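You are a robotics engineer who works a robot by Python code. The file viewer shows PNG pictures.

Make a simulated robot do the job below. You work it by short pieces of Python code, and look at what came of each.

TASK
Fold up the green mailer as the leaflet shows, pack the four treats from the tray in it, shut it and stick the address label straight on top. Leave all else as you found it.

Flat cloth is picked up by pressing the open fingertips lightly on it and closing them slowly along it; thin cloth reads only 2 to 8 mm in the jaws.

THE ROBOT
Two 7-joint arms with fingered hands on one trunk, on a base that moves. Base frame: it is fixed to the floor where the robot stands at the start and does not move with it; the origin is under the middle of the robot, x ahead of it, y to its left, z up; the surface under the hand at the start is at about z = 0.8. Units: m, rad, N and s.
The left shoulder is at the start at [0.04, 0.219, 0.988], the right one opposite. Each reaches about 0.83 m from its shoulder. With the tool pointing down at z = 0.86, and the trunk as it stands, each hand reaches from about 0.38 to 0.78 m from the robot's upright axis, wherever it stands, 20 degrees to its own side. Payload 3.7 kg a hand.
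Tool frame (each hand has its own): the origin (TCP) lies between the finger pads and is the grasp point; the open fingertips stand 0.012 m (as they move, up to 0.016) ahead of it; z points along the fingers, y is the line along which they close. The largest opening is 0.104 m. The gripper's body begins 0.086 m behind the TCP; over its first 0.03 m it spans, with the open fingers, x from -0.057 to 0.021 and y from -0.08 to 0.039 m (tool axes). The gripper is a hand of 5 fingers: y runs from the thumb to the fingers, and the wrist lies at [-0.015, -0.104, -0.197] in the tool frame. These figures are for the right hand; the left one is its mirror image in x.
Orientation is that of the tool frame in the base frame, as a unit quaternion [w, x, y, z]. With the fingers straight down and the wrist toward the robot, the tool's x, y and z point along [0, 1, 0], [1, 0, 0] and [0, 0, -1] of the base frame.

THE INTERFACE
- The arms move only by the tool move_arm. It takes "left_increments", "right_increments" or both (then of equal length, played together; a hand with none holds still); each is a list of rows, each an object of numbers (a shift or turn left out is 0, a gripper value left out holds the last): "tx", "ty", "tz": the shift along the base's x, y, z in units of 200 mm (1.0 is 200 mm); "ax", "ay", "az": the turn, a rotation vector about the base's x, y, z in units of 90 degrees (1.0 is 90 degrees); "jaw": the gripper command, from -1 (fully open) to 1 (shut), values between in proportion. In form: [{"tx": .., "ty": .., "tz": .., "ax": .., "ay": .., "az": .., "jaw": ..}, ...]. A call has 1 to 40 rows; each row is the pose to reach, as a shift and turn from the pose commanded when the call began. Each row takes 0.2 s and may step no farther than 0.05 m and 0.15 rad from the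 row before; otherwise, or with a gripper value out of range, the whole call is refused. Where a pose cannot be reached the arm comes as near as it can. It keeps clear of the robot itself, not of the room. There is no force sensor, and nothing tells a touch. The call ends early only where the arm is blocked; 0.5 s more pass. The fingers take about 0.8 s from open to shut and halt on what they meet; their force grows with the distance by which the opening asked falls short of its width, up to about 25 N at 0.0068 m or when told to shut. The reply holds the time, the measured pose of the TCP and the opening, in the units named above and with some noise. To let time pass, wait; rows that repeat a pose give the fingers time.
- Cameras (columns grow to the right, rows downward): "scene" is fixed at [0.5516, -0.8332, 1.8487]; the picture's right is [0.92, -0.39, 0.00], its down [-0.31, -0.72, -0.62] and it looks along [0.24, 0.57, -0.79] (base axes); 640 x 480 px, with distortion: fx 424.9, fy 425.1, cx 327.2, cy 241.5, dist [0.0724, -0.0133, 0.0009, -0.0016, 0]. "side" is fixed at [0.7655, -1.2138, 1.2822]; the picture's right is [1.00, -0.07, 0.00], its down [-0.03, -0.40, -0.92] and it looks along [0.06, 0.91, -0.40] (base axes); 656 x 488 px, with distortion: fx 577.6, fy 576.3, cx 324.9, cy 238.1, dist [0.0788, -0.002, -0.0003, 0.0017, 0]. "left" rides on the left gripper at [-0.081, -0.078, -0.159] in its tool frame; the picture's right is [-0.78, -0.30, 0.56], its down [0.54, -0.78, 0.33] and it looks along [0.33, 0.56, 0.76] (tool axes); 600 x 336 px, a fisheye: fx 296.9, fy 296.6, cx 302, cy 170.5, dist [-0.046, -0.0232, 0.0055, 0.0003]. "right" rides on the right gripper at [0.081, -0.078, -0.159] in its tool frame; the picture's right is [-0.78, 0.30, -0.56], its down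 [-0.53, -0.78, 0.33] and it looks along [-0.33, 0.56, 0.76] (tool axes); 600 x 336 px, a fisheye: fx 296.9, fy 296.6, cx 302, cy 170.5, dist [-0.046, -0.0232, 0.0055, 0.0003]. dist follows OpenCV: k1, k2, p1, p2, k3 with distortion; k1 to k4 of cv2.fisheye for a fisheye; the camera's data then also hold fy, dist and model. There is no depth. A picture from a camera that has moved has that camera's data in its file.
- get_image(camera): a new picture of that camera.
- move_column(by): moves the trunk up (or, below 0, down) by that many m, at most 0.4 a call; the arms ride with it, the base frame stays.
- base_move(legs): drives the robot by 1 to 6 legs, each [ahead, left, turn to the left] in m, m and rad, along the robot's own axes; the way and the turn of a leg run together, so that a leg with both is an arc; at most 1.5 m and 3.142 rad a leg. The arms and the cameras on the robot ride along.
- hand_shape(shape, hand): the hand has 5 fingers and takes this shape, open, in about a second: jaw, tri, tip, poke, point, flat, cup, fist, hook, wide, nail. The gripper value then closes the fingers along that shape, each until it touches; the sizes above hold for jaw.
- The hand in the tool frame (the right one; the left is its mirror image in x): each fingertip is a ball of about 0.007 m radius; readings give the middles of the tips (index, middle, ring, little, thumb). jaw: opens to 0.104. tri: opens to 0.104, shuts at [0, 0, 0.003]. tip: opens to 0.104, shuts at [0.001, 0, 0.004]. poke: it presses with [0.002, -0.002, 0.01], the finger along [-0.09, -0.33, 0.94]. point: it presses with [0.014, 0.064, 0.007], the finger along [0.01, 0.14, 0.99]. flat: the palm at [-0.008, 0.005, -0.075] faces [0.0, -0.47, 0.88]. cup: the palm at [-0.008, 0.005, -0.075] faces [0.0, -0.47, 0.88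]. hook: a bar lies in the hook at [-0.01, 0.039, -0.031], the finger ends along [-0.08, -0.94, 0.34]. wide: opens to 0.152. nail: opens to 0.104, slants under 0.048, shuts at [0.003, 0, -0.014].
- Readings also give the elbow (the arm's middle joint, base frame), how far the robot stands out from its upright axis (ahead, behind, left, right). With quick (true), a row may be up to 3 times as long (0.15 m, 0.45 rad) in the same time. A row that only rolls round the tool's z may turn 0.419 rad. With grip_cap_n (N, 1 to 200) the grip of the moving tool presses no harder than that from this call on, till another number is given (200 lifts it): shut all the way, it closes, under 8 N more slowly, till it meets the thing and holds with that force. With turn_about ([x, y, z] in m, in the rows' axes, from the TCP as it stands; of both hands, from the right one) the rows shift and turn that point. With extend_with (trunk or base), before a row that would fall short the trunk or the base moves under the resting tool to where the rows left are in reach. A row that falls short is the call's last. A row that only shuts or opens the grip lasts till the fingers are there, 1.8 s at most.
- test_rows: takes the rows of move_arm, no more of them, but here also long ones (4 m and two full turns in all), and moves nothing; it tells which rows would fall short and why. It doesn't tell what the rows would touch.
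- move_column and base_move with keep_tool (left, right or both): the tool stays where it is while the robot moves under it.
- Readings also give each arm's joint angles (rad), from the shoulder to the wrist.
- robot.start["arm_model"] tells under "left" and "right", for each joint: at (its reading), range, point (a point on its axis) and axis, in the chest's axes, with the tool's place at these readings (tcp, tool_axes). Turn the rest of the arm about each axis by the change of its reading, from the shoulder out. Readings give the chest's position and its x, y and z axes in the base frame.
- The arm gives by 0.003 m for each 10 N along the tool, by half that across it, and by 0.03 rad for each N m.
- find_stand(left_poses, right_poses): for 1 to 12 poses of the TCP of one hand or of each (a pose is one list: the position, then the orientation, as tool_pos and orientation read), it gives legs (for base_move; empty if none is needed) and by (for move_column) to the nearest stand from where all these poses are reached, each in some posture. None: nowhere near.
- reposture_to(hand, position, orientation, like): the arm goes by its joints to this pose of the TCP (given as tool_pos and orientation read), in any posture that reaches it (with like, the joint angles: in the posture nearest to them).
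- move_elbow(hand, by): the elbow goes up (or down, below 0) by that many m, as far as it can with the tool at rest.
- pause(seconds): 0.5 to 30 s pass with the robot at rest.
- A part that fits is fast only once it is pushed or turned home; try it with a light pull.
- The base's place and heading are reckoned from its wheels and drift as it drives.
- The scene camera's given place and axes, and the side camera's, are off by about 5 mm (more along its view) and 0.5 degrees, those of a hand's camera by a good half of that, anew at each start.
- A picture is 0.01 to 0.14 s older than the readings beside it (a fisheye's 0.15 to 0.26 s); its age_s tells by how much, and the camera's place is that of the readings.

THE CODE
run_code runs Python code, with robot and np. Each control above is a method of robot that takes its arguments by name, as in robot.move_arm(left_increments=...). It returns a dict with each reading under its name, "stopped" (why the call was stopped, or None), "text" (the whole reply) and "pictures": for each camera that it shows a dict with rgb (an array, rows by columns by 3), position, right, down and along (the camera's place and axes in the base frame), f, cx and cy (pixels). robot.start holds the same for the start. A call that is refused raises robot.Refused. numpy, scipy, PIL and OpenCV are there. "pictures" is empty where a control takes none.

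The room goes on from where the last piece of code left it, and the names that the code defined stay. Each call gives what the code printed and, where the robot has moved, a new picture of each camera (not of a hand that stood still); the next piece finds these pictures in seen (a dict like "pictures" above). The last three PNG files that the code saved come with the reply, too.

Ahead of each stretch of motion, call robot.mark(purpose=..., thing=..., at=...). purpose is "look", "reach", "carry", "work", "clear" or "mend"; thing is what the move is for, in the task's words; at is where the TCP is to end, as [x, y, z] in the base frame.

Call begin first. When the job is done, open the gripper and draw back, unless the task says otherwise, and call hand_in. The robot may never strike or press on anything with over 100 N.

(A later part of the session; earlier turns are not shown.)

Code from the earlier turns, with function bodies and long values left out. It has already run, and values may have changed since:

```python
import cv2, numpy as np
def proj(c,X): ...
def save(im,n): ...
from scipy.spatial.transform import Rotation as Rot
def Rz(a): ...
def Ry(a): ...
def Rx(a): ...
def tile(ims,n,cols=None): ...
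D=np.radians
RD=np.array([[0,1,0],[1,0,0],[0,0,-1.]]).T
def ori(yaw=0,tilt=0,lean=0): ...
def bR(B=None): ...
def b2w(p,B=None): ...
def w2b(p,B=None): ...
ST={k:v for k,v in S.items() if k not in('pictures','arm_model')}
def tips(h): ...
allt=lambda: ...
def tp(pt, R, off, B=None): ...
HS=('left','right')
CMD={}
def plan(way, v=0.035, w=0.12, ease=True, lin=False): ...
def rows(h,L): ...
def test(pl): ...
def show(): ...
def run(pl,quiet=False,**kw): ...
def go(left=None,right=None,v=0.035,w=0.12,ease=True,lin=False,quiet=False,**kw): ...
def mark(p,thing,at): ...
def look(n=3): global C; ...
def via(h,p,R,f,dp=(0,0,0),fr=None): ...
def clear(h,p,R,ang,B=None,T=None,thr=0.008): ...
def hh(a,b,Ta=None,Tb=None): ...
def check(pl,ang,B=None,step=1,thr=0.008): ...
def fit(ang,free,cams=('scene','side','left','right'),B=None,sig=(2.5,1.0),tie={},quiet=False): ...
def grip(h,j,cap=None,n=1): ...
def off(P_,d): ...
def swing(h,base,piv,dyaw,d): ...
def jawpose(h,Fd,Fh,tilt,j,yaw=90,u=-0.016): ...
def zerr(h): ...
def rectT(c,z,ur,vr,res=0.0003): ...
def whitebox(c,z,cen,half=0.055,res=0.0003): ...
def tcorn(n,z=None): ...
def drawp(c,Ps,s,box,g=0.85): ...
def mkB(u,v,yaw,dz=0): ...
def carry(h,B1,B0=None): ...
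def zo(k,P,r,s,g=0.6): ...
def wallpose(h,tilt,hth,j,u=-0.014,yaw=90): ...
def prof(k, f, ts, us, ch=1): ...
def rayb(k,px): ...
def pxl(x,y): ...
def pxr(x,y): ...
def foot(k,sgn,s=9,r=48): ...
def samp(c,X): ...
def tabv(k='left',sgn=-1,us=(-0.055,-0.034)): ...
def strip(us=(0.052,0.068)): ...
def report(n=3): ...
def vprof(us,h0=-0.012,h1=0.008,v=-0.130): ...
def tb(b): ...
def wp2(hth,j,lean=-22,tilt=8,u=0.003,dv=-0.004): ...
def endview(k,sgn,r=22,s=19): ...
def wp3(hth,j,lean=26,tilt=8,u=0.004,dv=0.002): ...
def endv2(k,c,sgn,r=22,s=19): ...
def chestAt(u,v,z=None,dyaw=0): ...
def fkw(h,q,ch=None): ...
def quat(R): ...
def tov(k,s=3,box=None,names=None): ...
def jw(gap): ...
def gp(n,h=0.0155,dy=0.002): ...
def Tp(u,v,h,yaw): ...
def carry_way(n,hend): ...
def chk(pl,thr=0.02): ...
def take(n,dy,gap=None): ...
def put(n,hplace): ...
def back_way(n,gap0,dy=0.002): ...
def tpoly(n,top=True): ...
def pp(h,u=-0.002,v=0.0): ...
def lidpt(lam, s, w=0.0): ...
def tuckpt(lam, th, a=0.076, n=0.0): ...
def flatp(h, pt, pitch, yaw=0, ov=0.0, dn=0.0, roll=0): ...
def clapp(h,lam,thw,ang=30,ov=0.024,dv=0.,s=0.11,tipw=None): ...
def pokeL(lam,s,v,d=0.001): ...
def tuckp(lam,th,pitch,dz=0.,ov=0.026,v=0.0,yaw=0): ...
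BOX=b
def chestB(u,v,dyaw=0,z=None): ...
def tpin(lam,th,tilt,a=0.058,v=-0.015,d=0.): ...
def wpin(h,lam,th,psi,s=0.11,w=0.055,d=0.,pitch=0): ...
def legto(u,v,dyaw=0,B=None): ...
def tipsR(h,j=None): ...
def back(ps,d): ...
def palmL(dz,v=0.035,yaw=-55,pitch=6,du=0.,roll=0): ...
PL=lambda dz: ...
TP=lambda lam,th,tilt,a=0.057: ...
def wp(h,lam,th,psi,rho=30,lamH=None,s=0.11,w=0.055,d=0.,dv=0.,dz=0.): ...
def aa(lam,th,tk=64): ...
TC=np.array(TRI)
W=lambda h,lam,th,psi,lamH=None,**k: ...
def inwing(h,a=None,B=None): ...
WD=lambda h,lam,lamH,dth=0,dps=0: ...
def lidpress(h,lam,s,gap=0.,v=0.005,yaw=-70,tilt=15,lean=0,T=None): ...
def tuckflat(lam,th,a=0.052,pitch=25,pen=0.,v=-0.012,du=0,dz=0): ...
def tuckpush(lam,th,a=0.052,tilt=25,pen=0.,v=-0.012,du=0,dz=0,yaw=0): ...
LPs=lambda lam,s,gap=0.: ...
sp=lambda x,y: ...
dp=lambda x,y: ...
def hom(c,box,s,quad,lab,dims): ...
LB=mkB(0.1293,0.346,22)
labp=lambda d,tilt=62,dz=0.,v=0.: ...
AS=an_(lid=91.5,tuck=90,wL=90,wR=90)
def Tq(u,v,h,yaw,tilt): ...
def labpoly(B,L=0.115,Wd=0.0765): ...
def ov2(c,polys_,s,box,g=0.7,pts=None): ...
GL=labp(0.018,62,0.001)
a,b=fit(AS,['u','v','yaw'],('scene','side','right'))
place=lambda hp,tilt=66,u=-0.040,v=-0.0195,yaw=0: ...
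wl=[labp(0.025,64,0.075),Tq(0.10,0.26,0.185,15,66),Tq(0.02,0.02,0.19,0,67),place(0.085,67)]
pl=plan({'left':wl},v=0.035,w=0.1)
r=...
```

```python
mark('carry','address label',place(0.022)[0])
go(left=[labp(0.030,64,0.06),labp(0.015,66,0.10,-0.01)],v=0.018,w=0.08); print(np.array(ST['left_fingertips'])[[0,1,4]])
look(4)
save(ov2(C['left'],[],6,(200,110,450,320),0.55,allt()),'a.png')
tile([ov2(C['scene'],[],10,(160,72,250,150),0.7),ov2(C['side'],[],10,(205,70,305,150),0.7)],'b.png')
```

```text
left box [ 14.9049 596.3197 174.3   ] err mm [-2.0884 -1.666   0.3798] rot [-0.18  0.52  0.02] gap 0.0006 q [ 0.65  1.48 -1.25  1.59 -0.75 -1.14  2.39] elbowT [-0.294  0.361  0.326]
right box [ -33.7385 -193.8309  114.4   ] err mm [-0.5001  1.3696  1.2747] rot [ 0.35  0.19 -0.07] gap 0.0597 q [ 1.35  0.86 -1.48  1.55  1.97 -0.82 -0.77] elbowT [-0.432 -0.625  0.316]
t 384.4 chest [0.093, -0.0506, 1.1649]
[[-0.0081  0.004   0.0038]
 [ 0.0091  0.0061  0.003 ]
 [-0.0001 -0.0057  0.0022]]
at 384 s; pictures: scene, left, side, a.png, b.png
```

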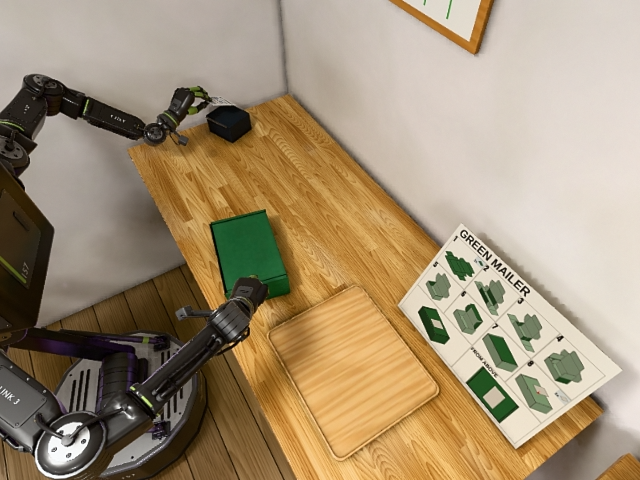

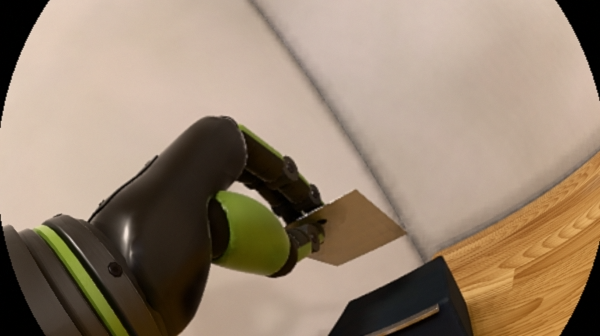

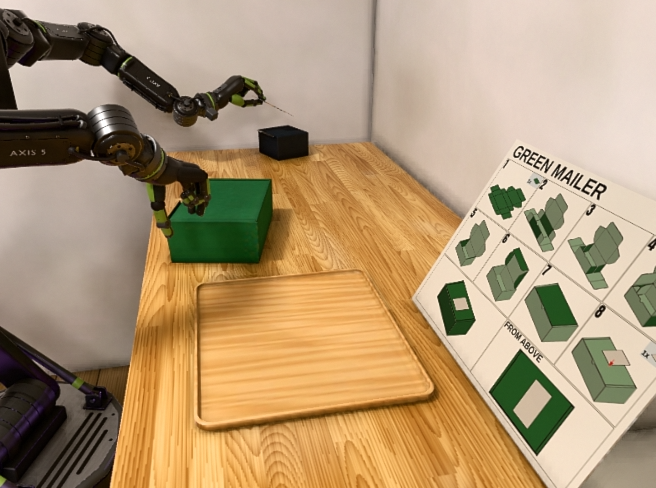

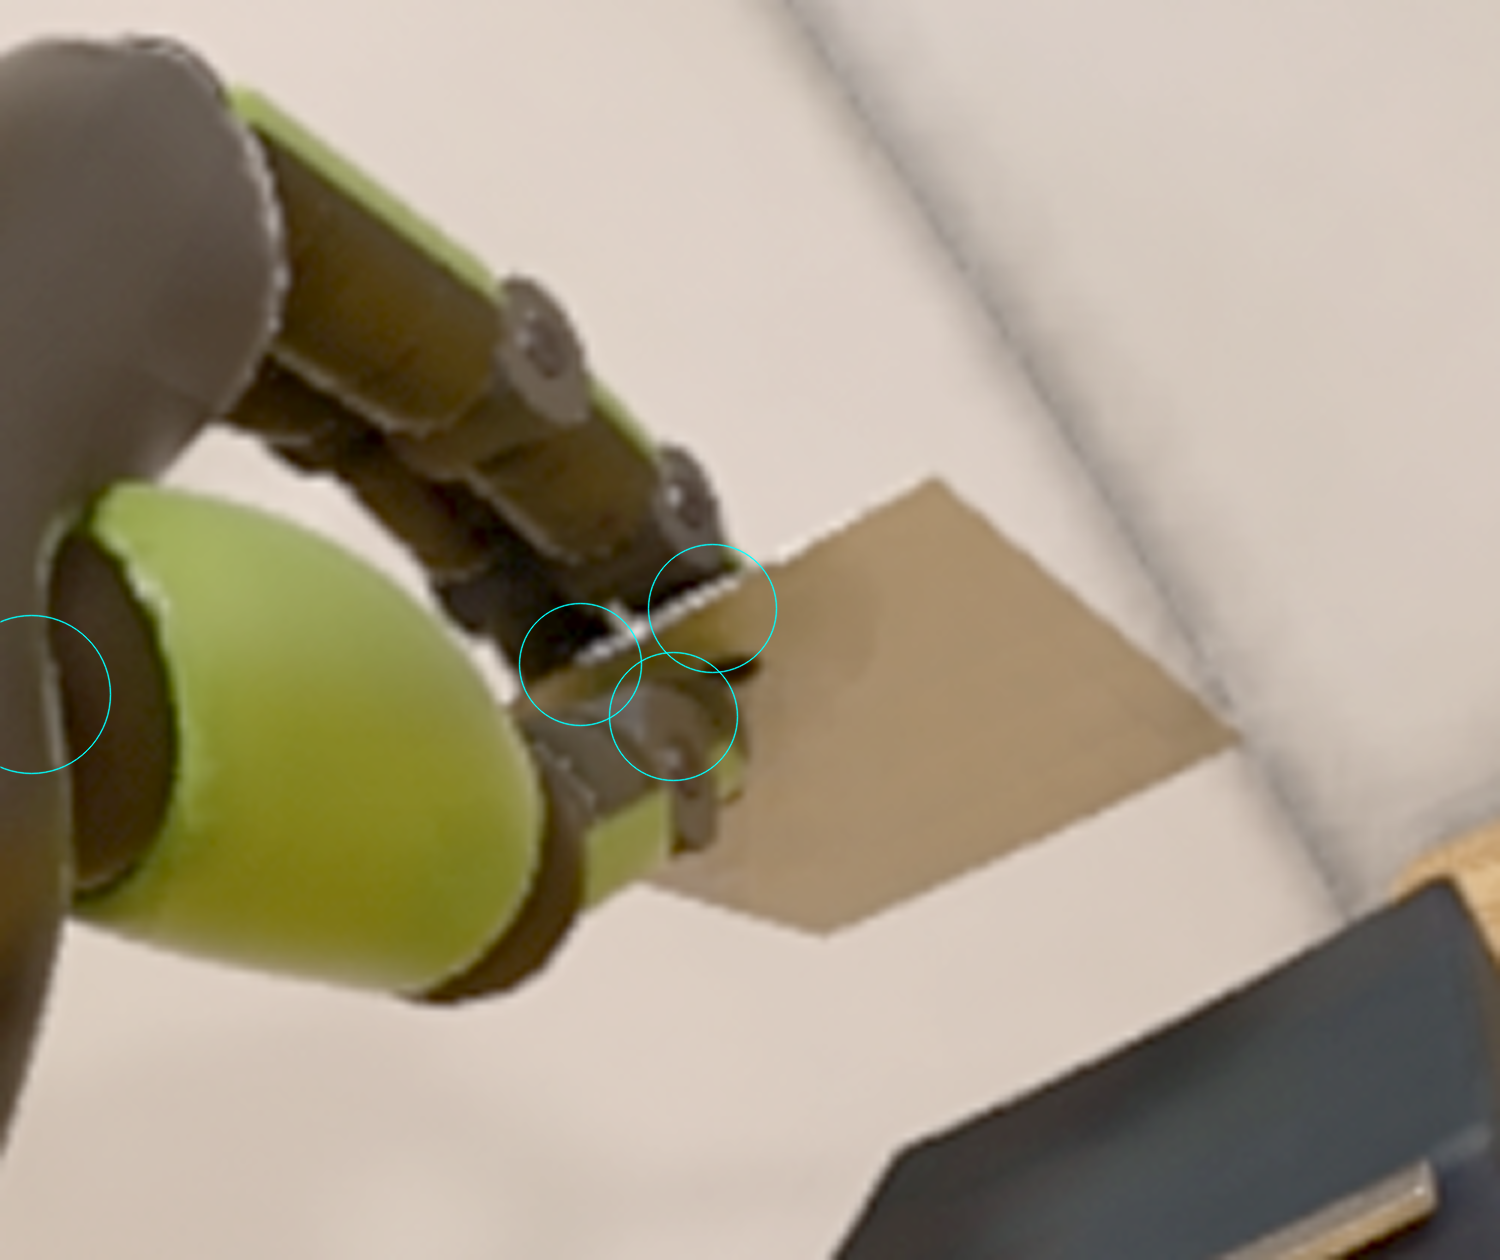

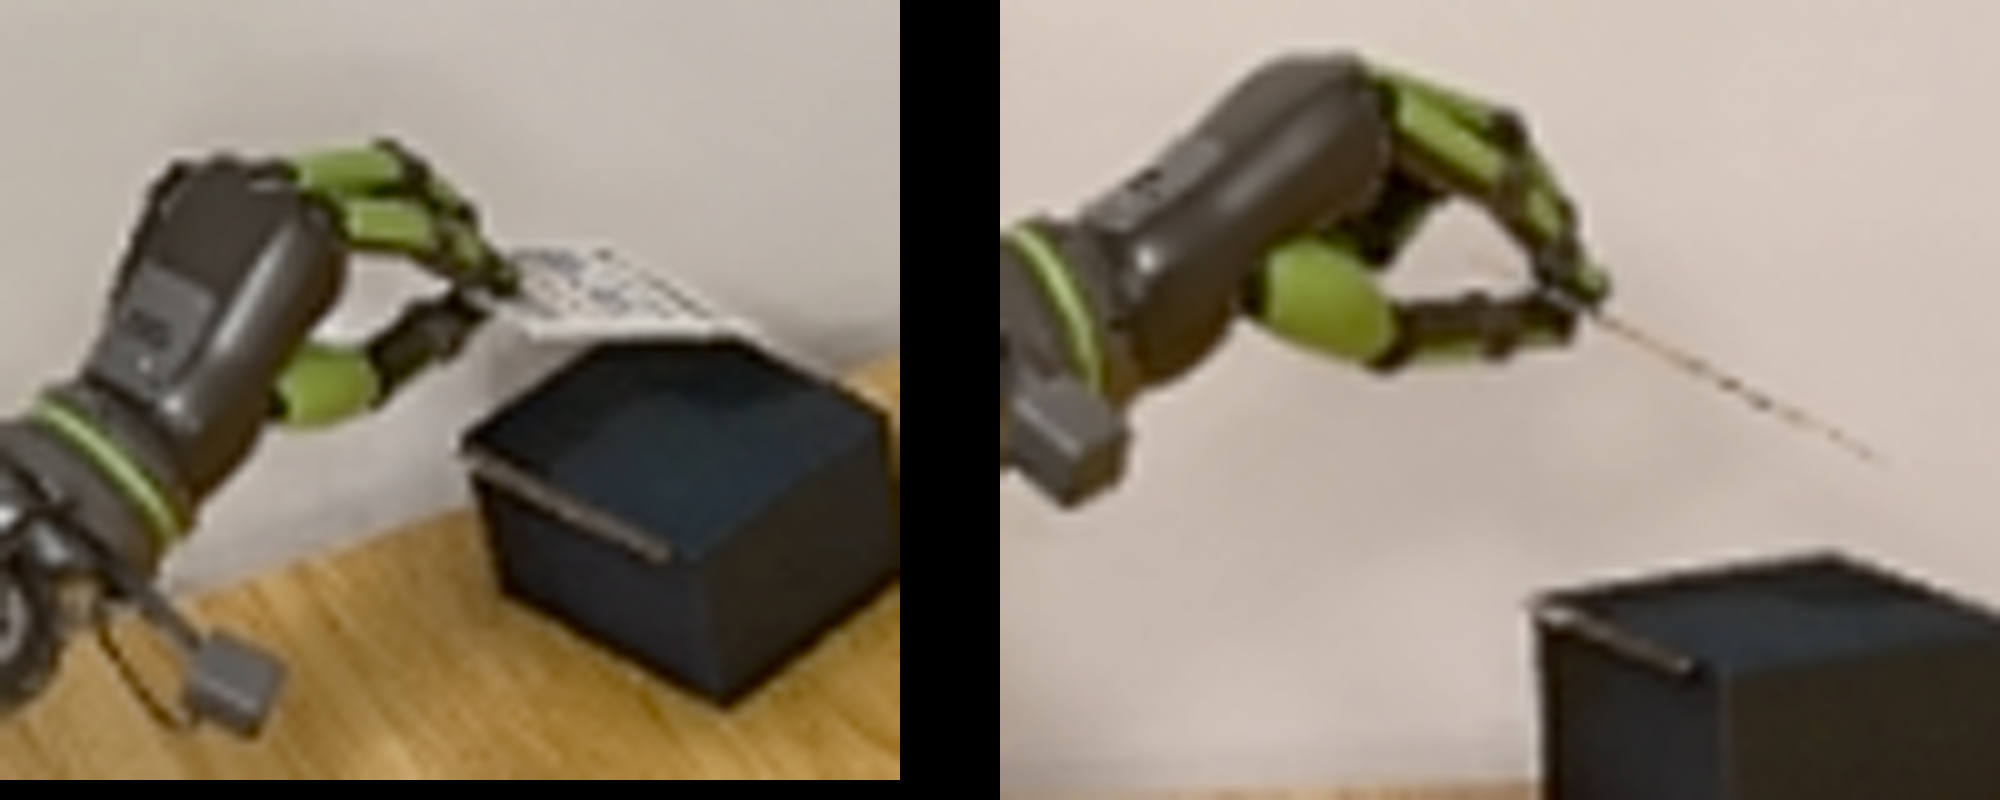

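```python
from scipy.optimize import least_squares
def labfit(obs,x0,B,L=0.115,Wd=0.0765,pin=None):
    # x: u,v,h of the near edge's middle in frame B, yaw, slope(down), roll ; obs: (cam,corner index,pixel)
    def cor(x):
        R=Rz(D(x[3]))@Ry(D(x[4]))@Rx(D(x[5])); return np.array([b2w(x[:3]+R@np.array(p),B) for p in([0,Wd/2,0],[L,Wd/2,0],[L,-Wd/2,0],[0,-Wd/2,0])]),R
    def rs(x):
        Q,R=cor(x); o=[(proj(c,Q[i])-px)*w for c,i,px,w in obs]
        if pin is not None: o.append([(w2b(pin,B)-x[:3])@R[:,2]*1000*0.7])
        return np.concatenate(o)
    s=least_squares(rs,x0,x_scale=[.001]*3+[1]*3); Q,R=cor(s.x); print('near mid',(s.x[:3]*1000).round(1),'yaw/slope/roll',s.x[3:].round(1),'res',s.fun.round(1)); return s.x,Q,R
lp=lambda x,y:np.array([200+x/6-0.5,110+y/6-0.5])
pin=tips('left')[[0,1,4]].T@np.array([.25,.25,.5])
x,Q,R=labfit([(C['left'],3,lp(936,476),1),(C['left'],2,lp(1243,740),1),(C['left'],1,lp(826,937),1)],np.array([0,-0.01,0.11,0,30,0.]),LB,pin=pin)
print('pinch in label',(R.T@(w2b(pin,LB)-x[:3])*1000).round(1))
wl=[Tq(0.08,0.20,0.19,11,68),Tq(0.01,-0.02,0.19,-3,70),place(0.07,70)]
pl=plan({'left':wl},v=0.036,w=0.1); check(pl,AS,thr=0.025,step=4); r=test(pl)
if 'every row' in r['text']:
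    mark('carry','address label',place(0.022)[0]); run(pl)
    look(4); tile([ov2(C['scene'],[],6,(170,180,310,320),0.7),ov2(C['side'],[],6,(140,130,300,270),0.7)],'a.png'); tile([ov2(C[k],[],3,(150,0,480,336),0.6) for k in HS],'b.png')
```

```text
near mid [  3.9 -11.6 104.6] yaw/slope/roll [ 1.  28.9  3.5] res [ 0.  0.  0. -0. -0.  0. -0.]
pinch in label [ 9.3  1.4 -0. ]
0 cam/f0 529  l:[]
4 cam/f0 430  l:[]
8 cam/f0 335  l:[]
12 cam/f0 251  l:[]
16 f0/f0 162  l:[]
18 f0/f0 112  l:[]
TEST 19 rows: every row is in reach
left fingertips at the last pose, as now bent (base frame): [[0.593, -0.114, 0.96], [0.594, -0.097, 0.962], [0.528, -0.076, 0.975], [0.523, -0.063, 0.976], [0.588, -0.105, 0.951]]
left box [-44.8069 -18.1668 155.1   ] err mm [-1.9878  1.3332 -0.4261] rot [0.2  0.18 0.18] gap 0.0002 q [ 0.73  0.38 -1.5   1.91 -1.12 -1.59  1.55] elbowT [-0.207  0.104  0.137]
right box [ -34.0103 -195.5561  113.1   ] err mm [-0.7718 -0.3555 -0.0253] rot [ 0.34  0.09 -0.19] gap 0.0597 q [ 1.36  0.86 -1.48  1.56  1.97 -0.82 -0.77] elbowT [-0.429 -0.628  0.318]
t 389.3 chest [0.0929, -0.0521, 1.1635]
at 389 s; pictures: scene, left, side, a.png, b.png
```

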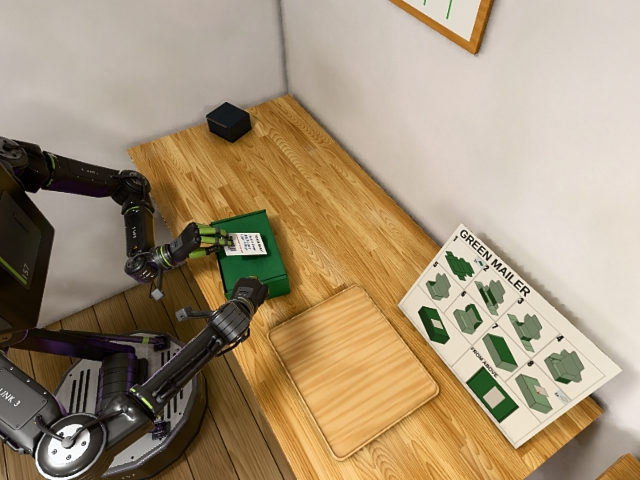

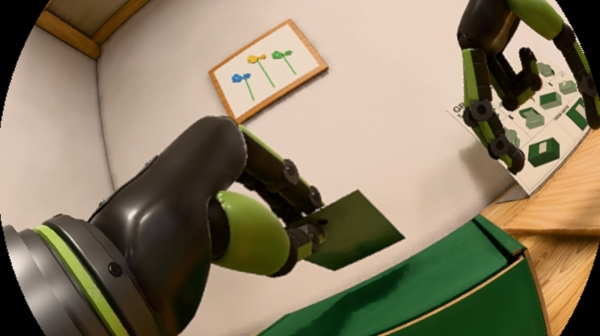

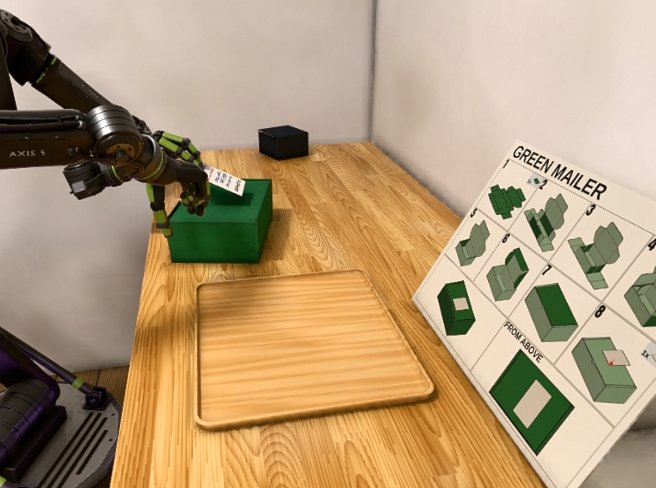

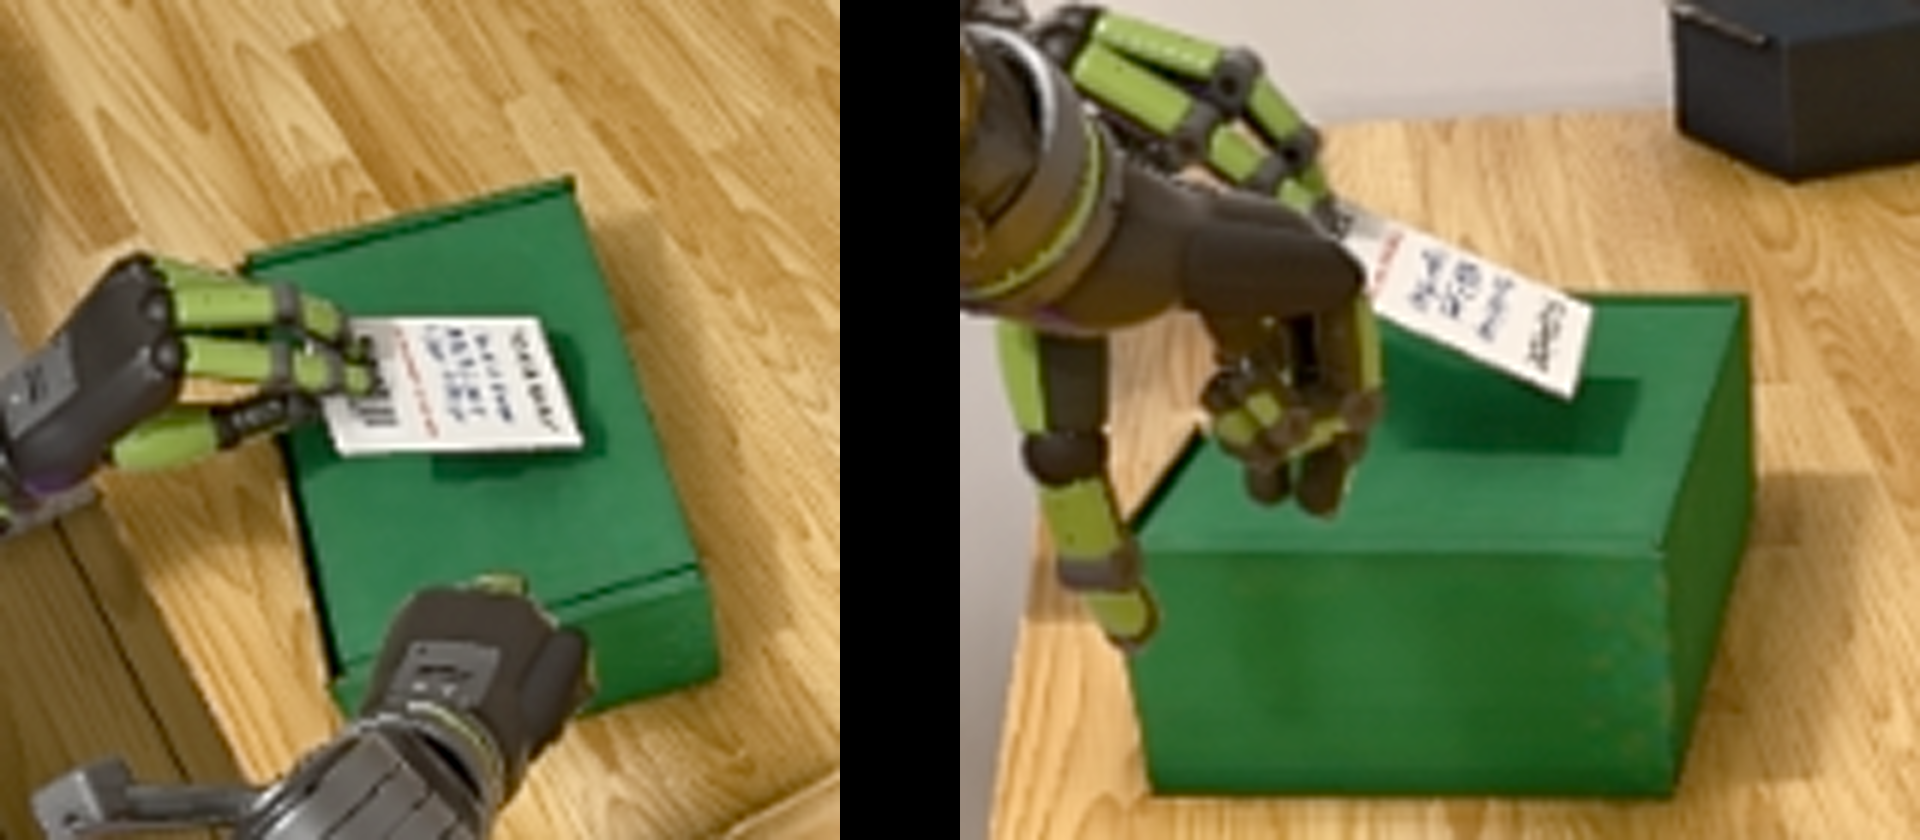

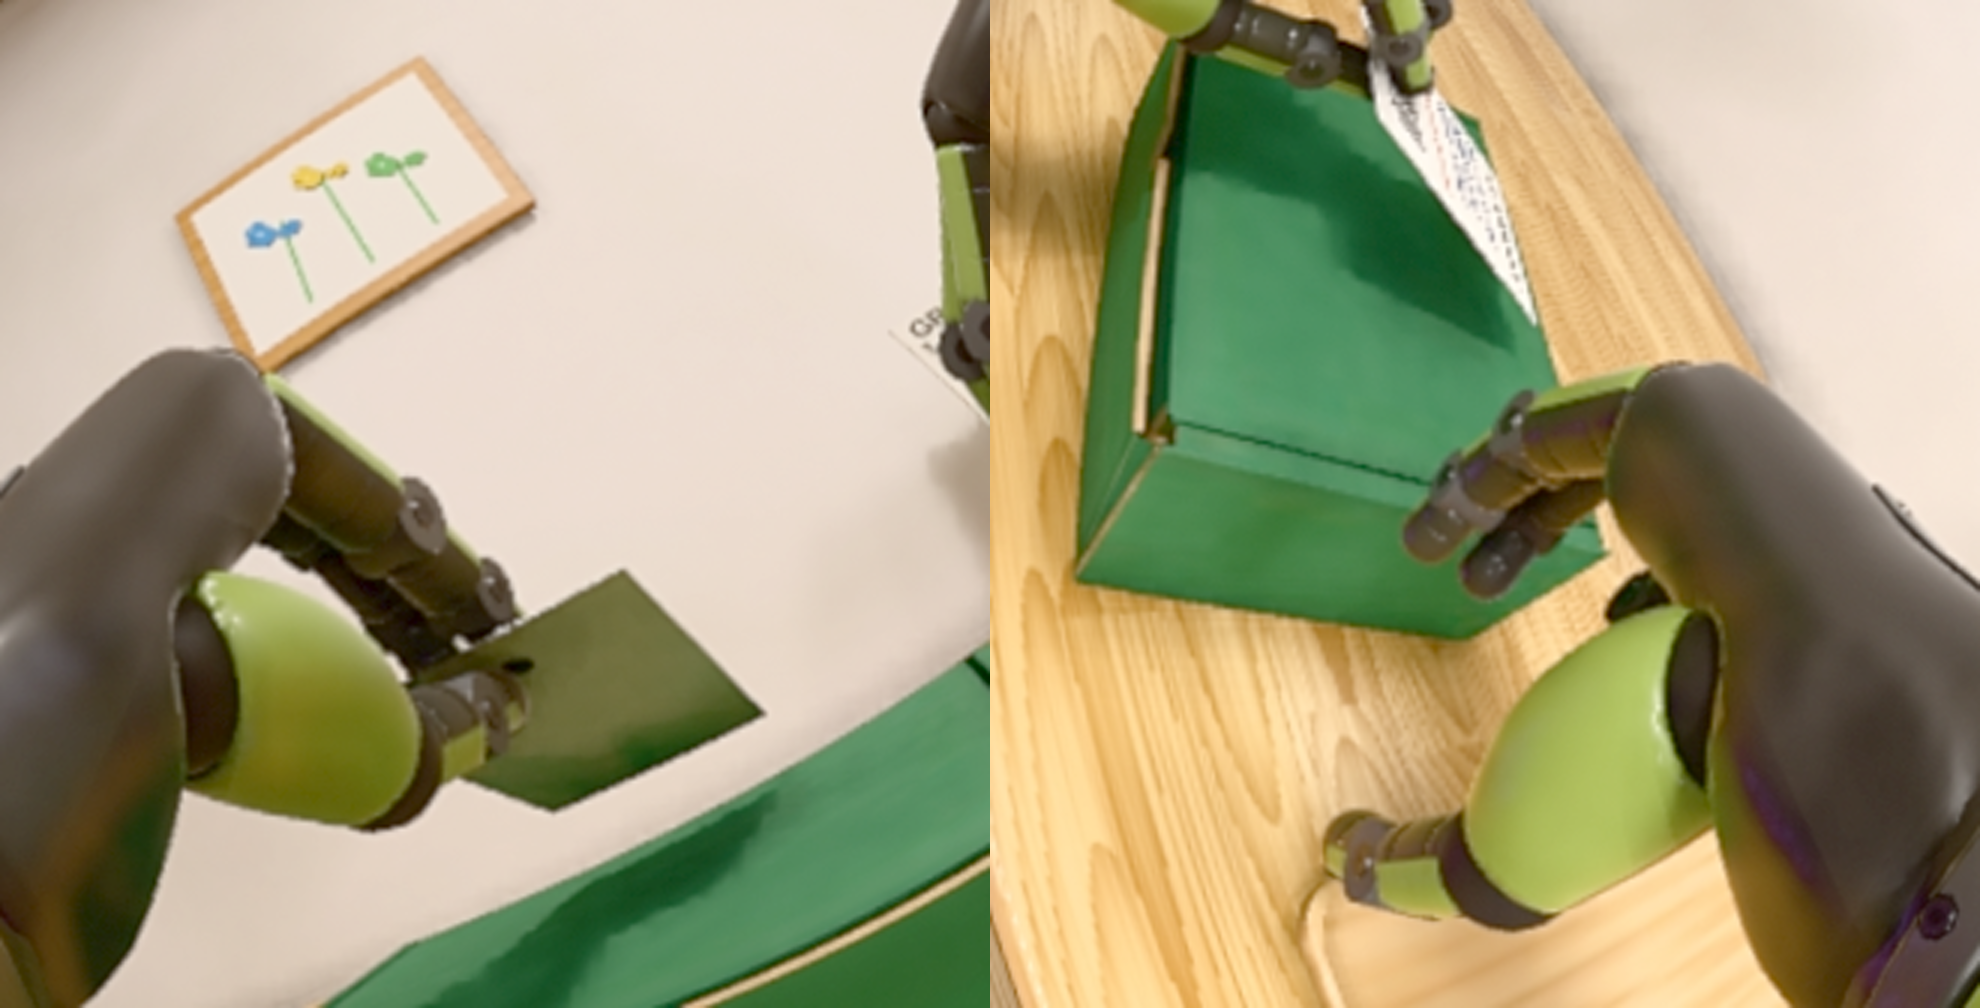

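```python
P_=lambda box,s,off=0:(lambda x,y:np.array([box[0]+(x-off)/s-0.5,box[1]+y/s-0.5]))
s_,d_,l_,r_=P_((170,180),6),P_((140,130),6,960),P_((150,0),3),P_((150,0),3,990)
pin=tips('left')[[0,1,4]].T@np.array([.25,.25,.5])
fx=[(C['scene'],1,s_(538,318),1),(C['scene'],2,s_(583,446),1),(C['scene'],3,s_(342,455),1),(C['side'],1,d_(1593,307),1),(C['side'],2,d_(1571,401),1)]
hd=[(C['left'],3,l_(624,569),.4),(C['left'],2,l_(766,713),.4),(C['left'],1,l_(556,812),.4),(C['right'],3,r_(1376,110),.4),(C['right'],2,r_(1537,327),.4)]
x0=np.array([-0.05,-0.02,0.16,0,28,0.])
for o in(fx,hd,fx+hd):
    x,Q,R=labfit(o,x0,BOX); print('  pinch in label',(R.T@(w2b(pin)-x[:3])*1000).round(1),'far corners',(w2b(Q[1:3])*1000).round(1).tolist())
for cams in(('scene','side'),('right',),('scene','side','right','left')): fit(AS,['u','v','yaw'],cams)
lidq=np.array([b2w(p) for p in([0.083,0.1165,0.0855],[0.083,-0.1165,0.0855],[-0.078,-0.1165,0.082],[-0.078,0.1165,0.082],[0.083,0.1165,0.0855])])
tile([ov2(C['scene'],[lidq,np.vstack([Q,Q[:1]])],9,(200,200,300,305),0.6),ov2(C['right'],[lidq,np.vstack([Q,Q[:1]])],4,(160,0,380,230),0.5)],'a.png')
```

```text
near mid [-58.8 -25.2 160.9] yaw/slope/roll [ 4.8 27.3  5.8] res [-0.4 -0.1  0.   0.5 -0.1 -0.1  0.2  0.   0.2 -0.1]
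  pinch in label [18.5  5.8  0.7] far corners [[41.6, 21.3, 111.6], [44.5, -54.8, 104.8]]
near mid [-56.8 -22.8 157.6] yaw/slope/roll [ 3.1 25.5  3.6] res [-0.8 -0.3  0.3 -0.1 -0.3  0.1 -0.1  1.2 -0.  -0. ]
  pinch in label [15.   4.1  2.5] far corners [[45.8, 21.0, 110.3], [47.9, -55.3, 106.0]]
near mid [-59.3 -24.1 158.4] yaw/slope/roll [ 3.7 25.8  4.3] res [ 0.   0.1  0.3  0.4 -0.3  0.1  0.8  0.4  0.6 -0.5 -0.6 -1.   0.3  0.  -0.8  0.1 -0.9  1.  -0.7 -0.3]
  pinch in label [17.7  5.1  2.8] far corners [[42.8, 20.8, 111.0], [45.3, -55.5, 105.8]]
cost 267 {} T mm [  -3.5 -240.9    0. ] yaw -11.77 pitch 0.0 roll 0.0
cost 39 {} T mm [  -0.9 -235.8    0. ] yaw -12.30 pitch 0.0 roll 0.0
cost 354 {} T mm [  -1.4 -234.8    0. ] yaw -12.79 pitch 0.0 roll 0.0
at 389 s; pictures: a.png
```

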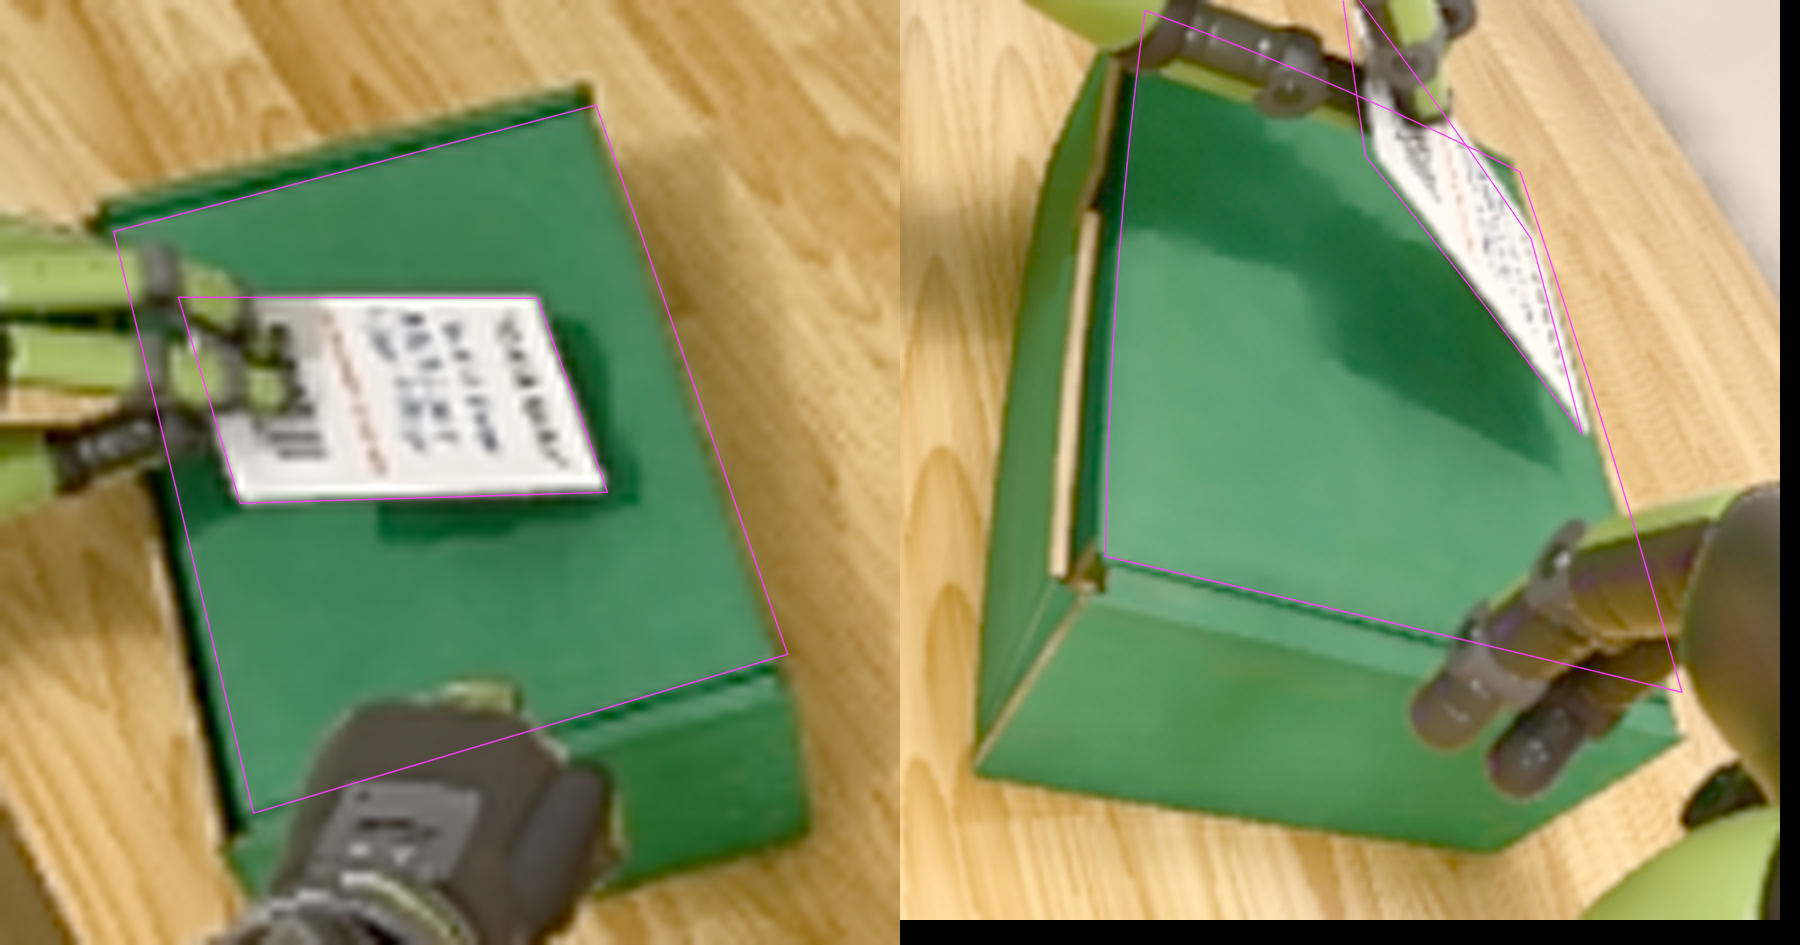

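```python
x,Q,R=labfit(fx+hd,x0,BOX)
def labmove(x,far,yaw,slope,roll=0,L=0.115):
    # new left command that takes the label from pose x to far-edge middle 'far' (box frame) with these angles
    R0_=bR()@Rz(D(x[3]))@Ry(D(x[4]))@Rx(D(x[5])); f0=b2w(x[:3])+R0_@[L,0,0]
    R1=bR()@Rz(D(yaw))@Ry(D(slope))@Rx(D(roll)); dR=R1@R0_.T; p,Rt=CMD['left']
    return b2w(far)+dR@(p-f0),dR@Rt
L1=labmove(x,[0.0575,-0.0195,0.0905],0,23)
print(w2b(L1[0]),np.degrees(Rot.from_matrix(bR().T@L1[1]@RD.T).as_euler('ZXY')))
JR=0.35; TR=tipsR('right',JR)
pinR=lambda h,u=0.033,lean=0:tp([u,-0.0195,h],ori(78,0,0),[0,0,0.0115])+(JR,)
RH=pinR(0.125)
pl=plan({'left':[via('left',*L1,0.6,(0,0,0.004)),L1],'right':[via('right',*RH[:2],0.5,(0,0,0.025))+(0.2,),RH]},v=0.028,w=0.1); check(pl,AS,thr=0.02); r=test(pl)
print(hh(place(0.022,72),pinR(0.085)[:2],TC,TR))
r=robot.test_rows(right_increments=rows('right',pl['right']+[pinR(0.083),pinR(0.083,0.0)])); print(r['text'][:300])
```

```text
near mid [-59.3 -24.1 158.4] yaw/slope/roll [ 3.7 25.8  4.3] res [ 0.   0.1  0.3  0.4 -0.3  0.1  0.8  0.4  0.6 -0.5 -0.6 -1.   0.3  0.  -0.8  0.1 -0.9  1.  -0.7 -0.3]
[-0.0316 -0.0156  0.1331] [ -2.0593  -3.7762 -72.9754]
0 f0/f0 99  l:[] r:[]
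1 f0/f0 78  l:[] r:[]
2 f0/f0 58  l:[] r:[]
3 f0/f0 42  l:[] r:[]
4 f0/f0 31  l:[] r:[]
5 f0/f0 29  l:[] r:[]
6 f1/f0 36  l:[] r:[]
7 f0/th 41  l:[] r:[]
TEST 8 rows: every row is in reach
left fingertips at the last pose, as now bent (base frame): [[0.604, -0.111, 0.938], [0.605, -0.093, 0.938], [0.54, -0.069, 0.949], [0.535, -0.057, 0.948], [0.6, -0.103, 0.929]]
right fingertips at the last pose, as now bent (base frame): [[0.668, -0.072, 0.935], [0.685, -0.077, 0.935], [0.688, -0.124, 0.993], [0.698, -0.128, 1.0], [0.655, -0.146, 0.935]]
f0/th 48
every row is in reach
right fingertips at the last pose, as now bent (base frame): [[0.635, -0.069, 0.893], [0.652, -0.074, 0.893], [0.655, -0.121, 0.951], [0.665, -0.125, 0.958], [0.622, -0.144, 0.893]]
at 389 s; pictures: scene, side
```

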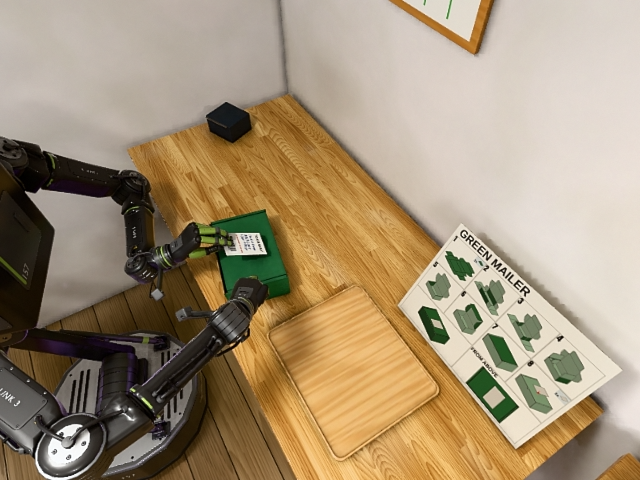

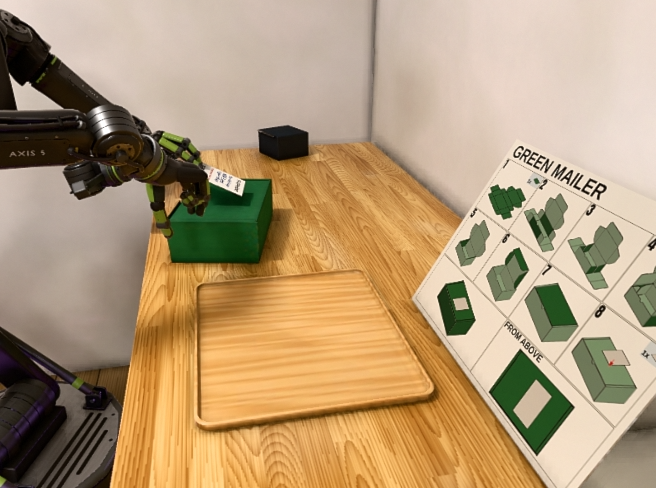

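```python
mark('carry','address label',L1[0])
go(left=[via('left',*L1,0.6,(0,0,0.003),0.8),L1],v=0.012,w=0.06)
look(6); tile([ov2(C['scene'],[],9,(200,200,300,305),0.8),ov2(C['side'],[],9,(170,150,280,230),0.8)],'a.png'); tile([ov2(C['left'],[],5,(260,150,460,310),0.6),ov2(C['right'],[],5,(180,0,360,160),0.7)],'b.png')
```

```text
left box [-33.4562 -14.4073 133.4   ] err mm [-1.8296  1.1935  0.3279] rot [0.28 0.13 0.43] gap 0.0002 q [ 0.71  0.39 -1.53  1.8  -1.19 -1.56  1.75] elbowT [-0.208  0.107  0.134]
right box [ -34.0103 -195.5561  112.9   ] err mm [-0.7718 -0.3555 -0.2253] rot [ 0.34  0.09 -0.19] gap 0.0597 q [ 1.36  0.86 -1.49  1.55  1.97 -0.82 -0.77] elbowT [-0.431 -0.625  0.317]
t 390.4 chest [0.0911, -0.0515, 1.1647]
at 390 s; pictures: scene, left, side, a.png, b.png
```

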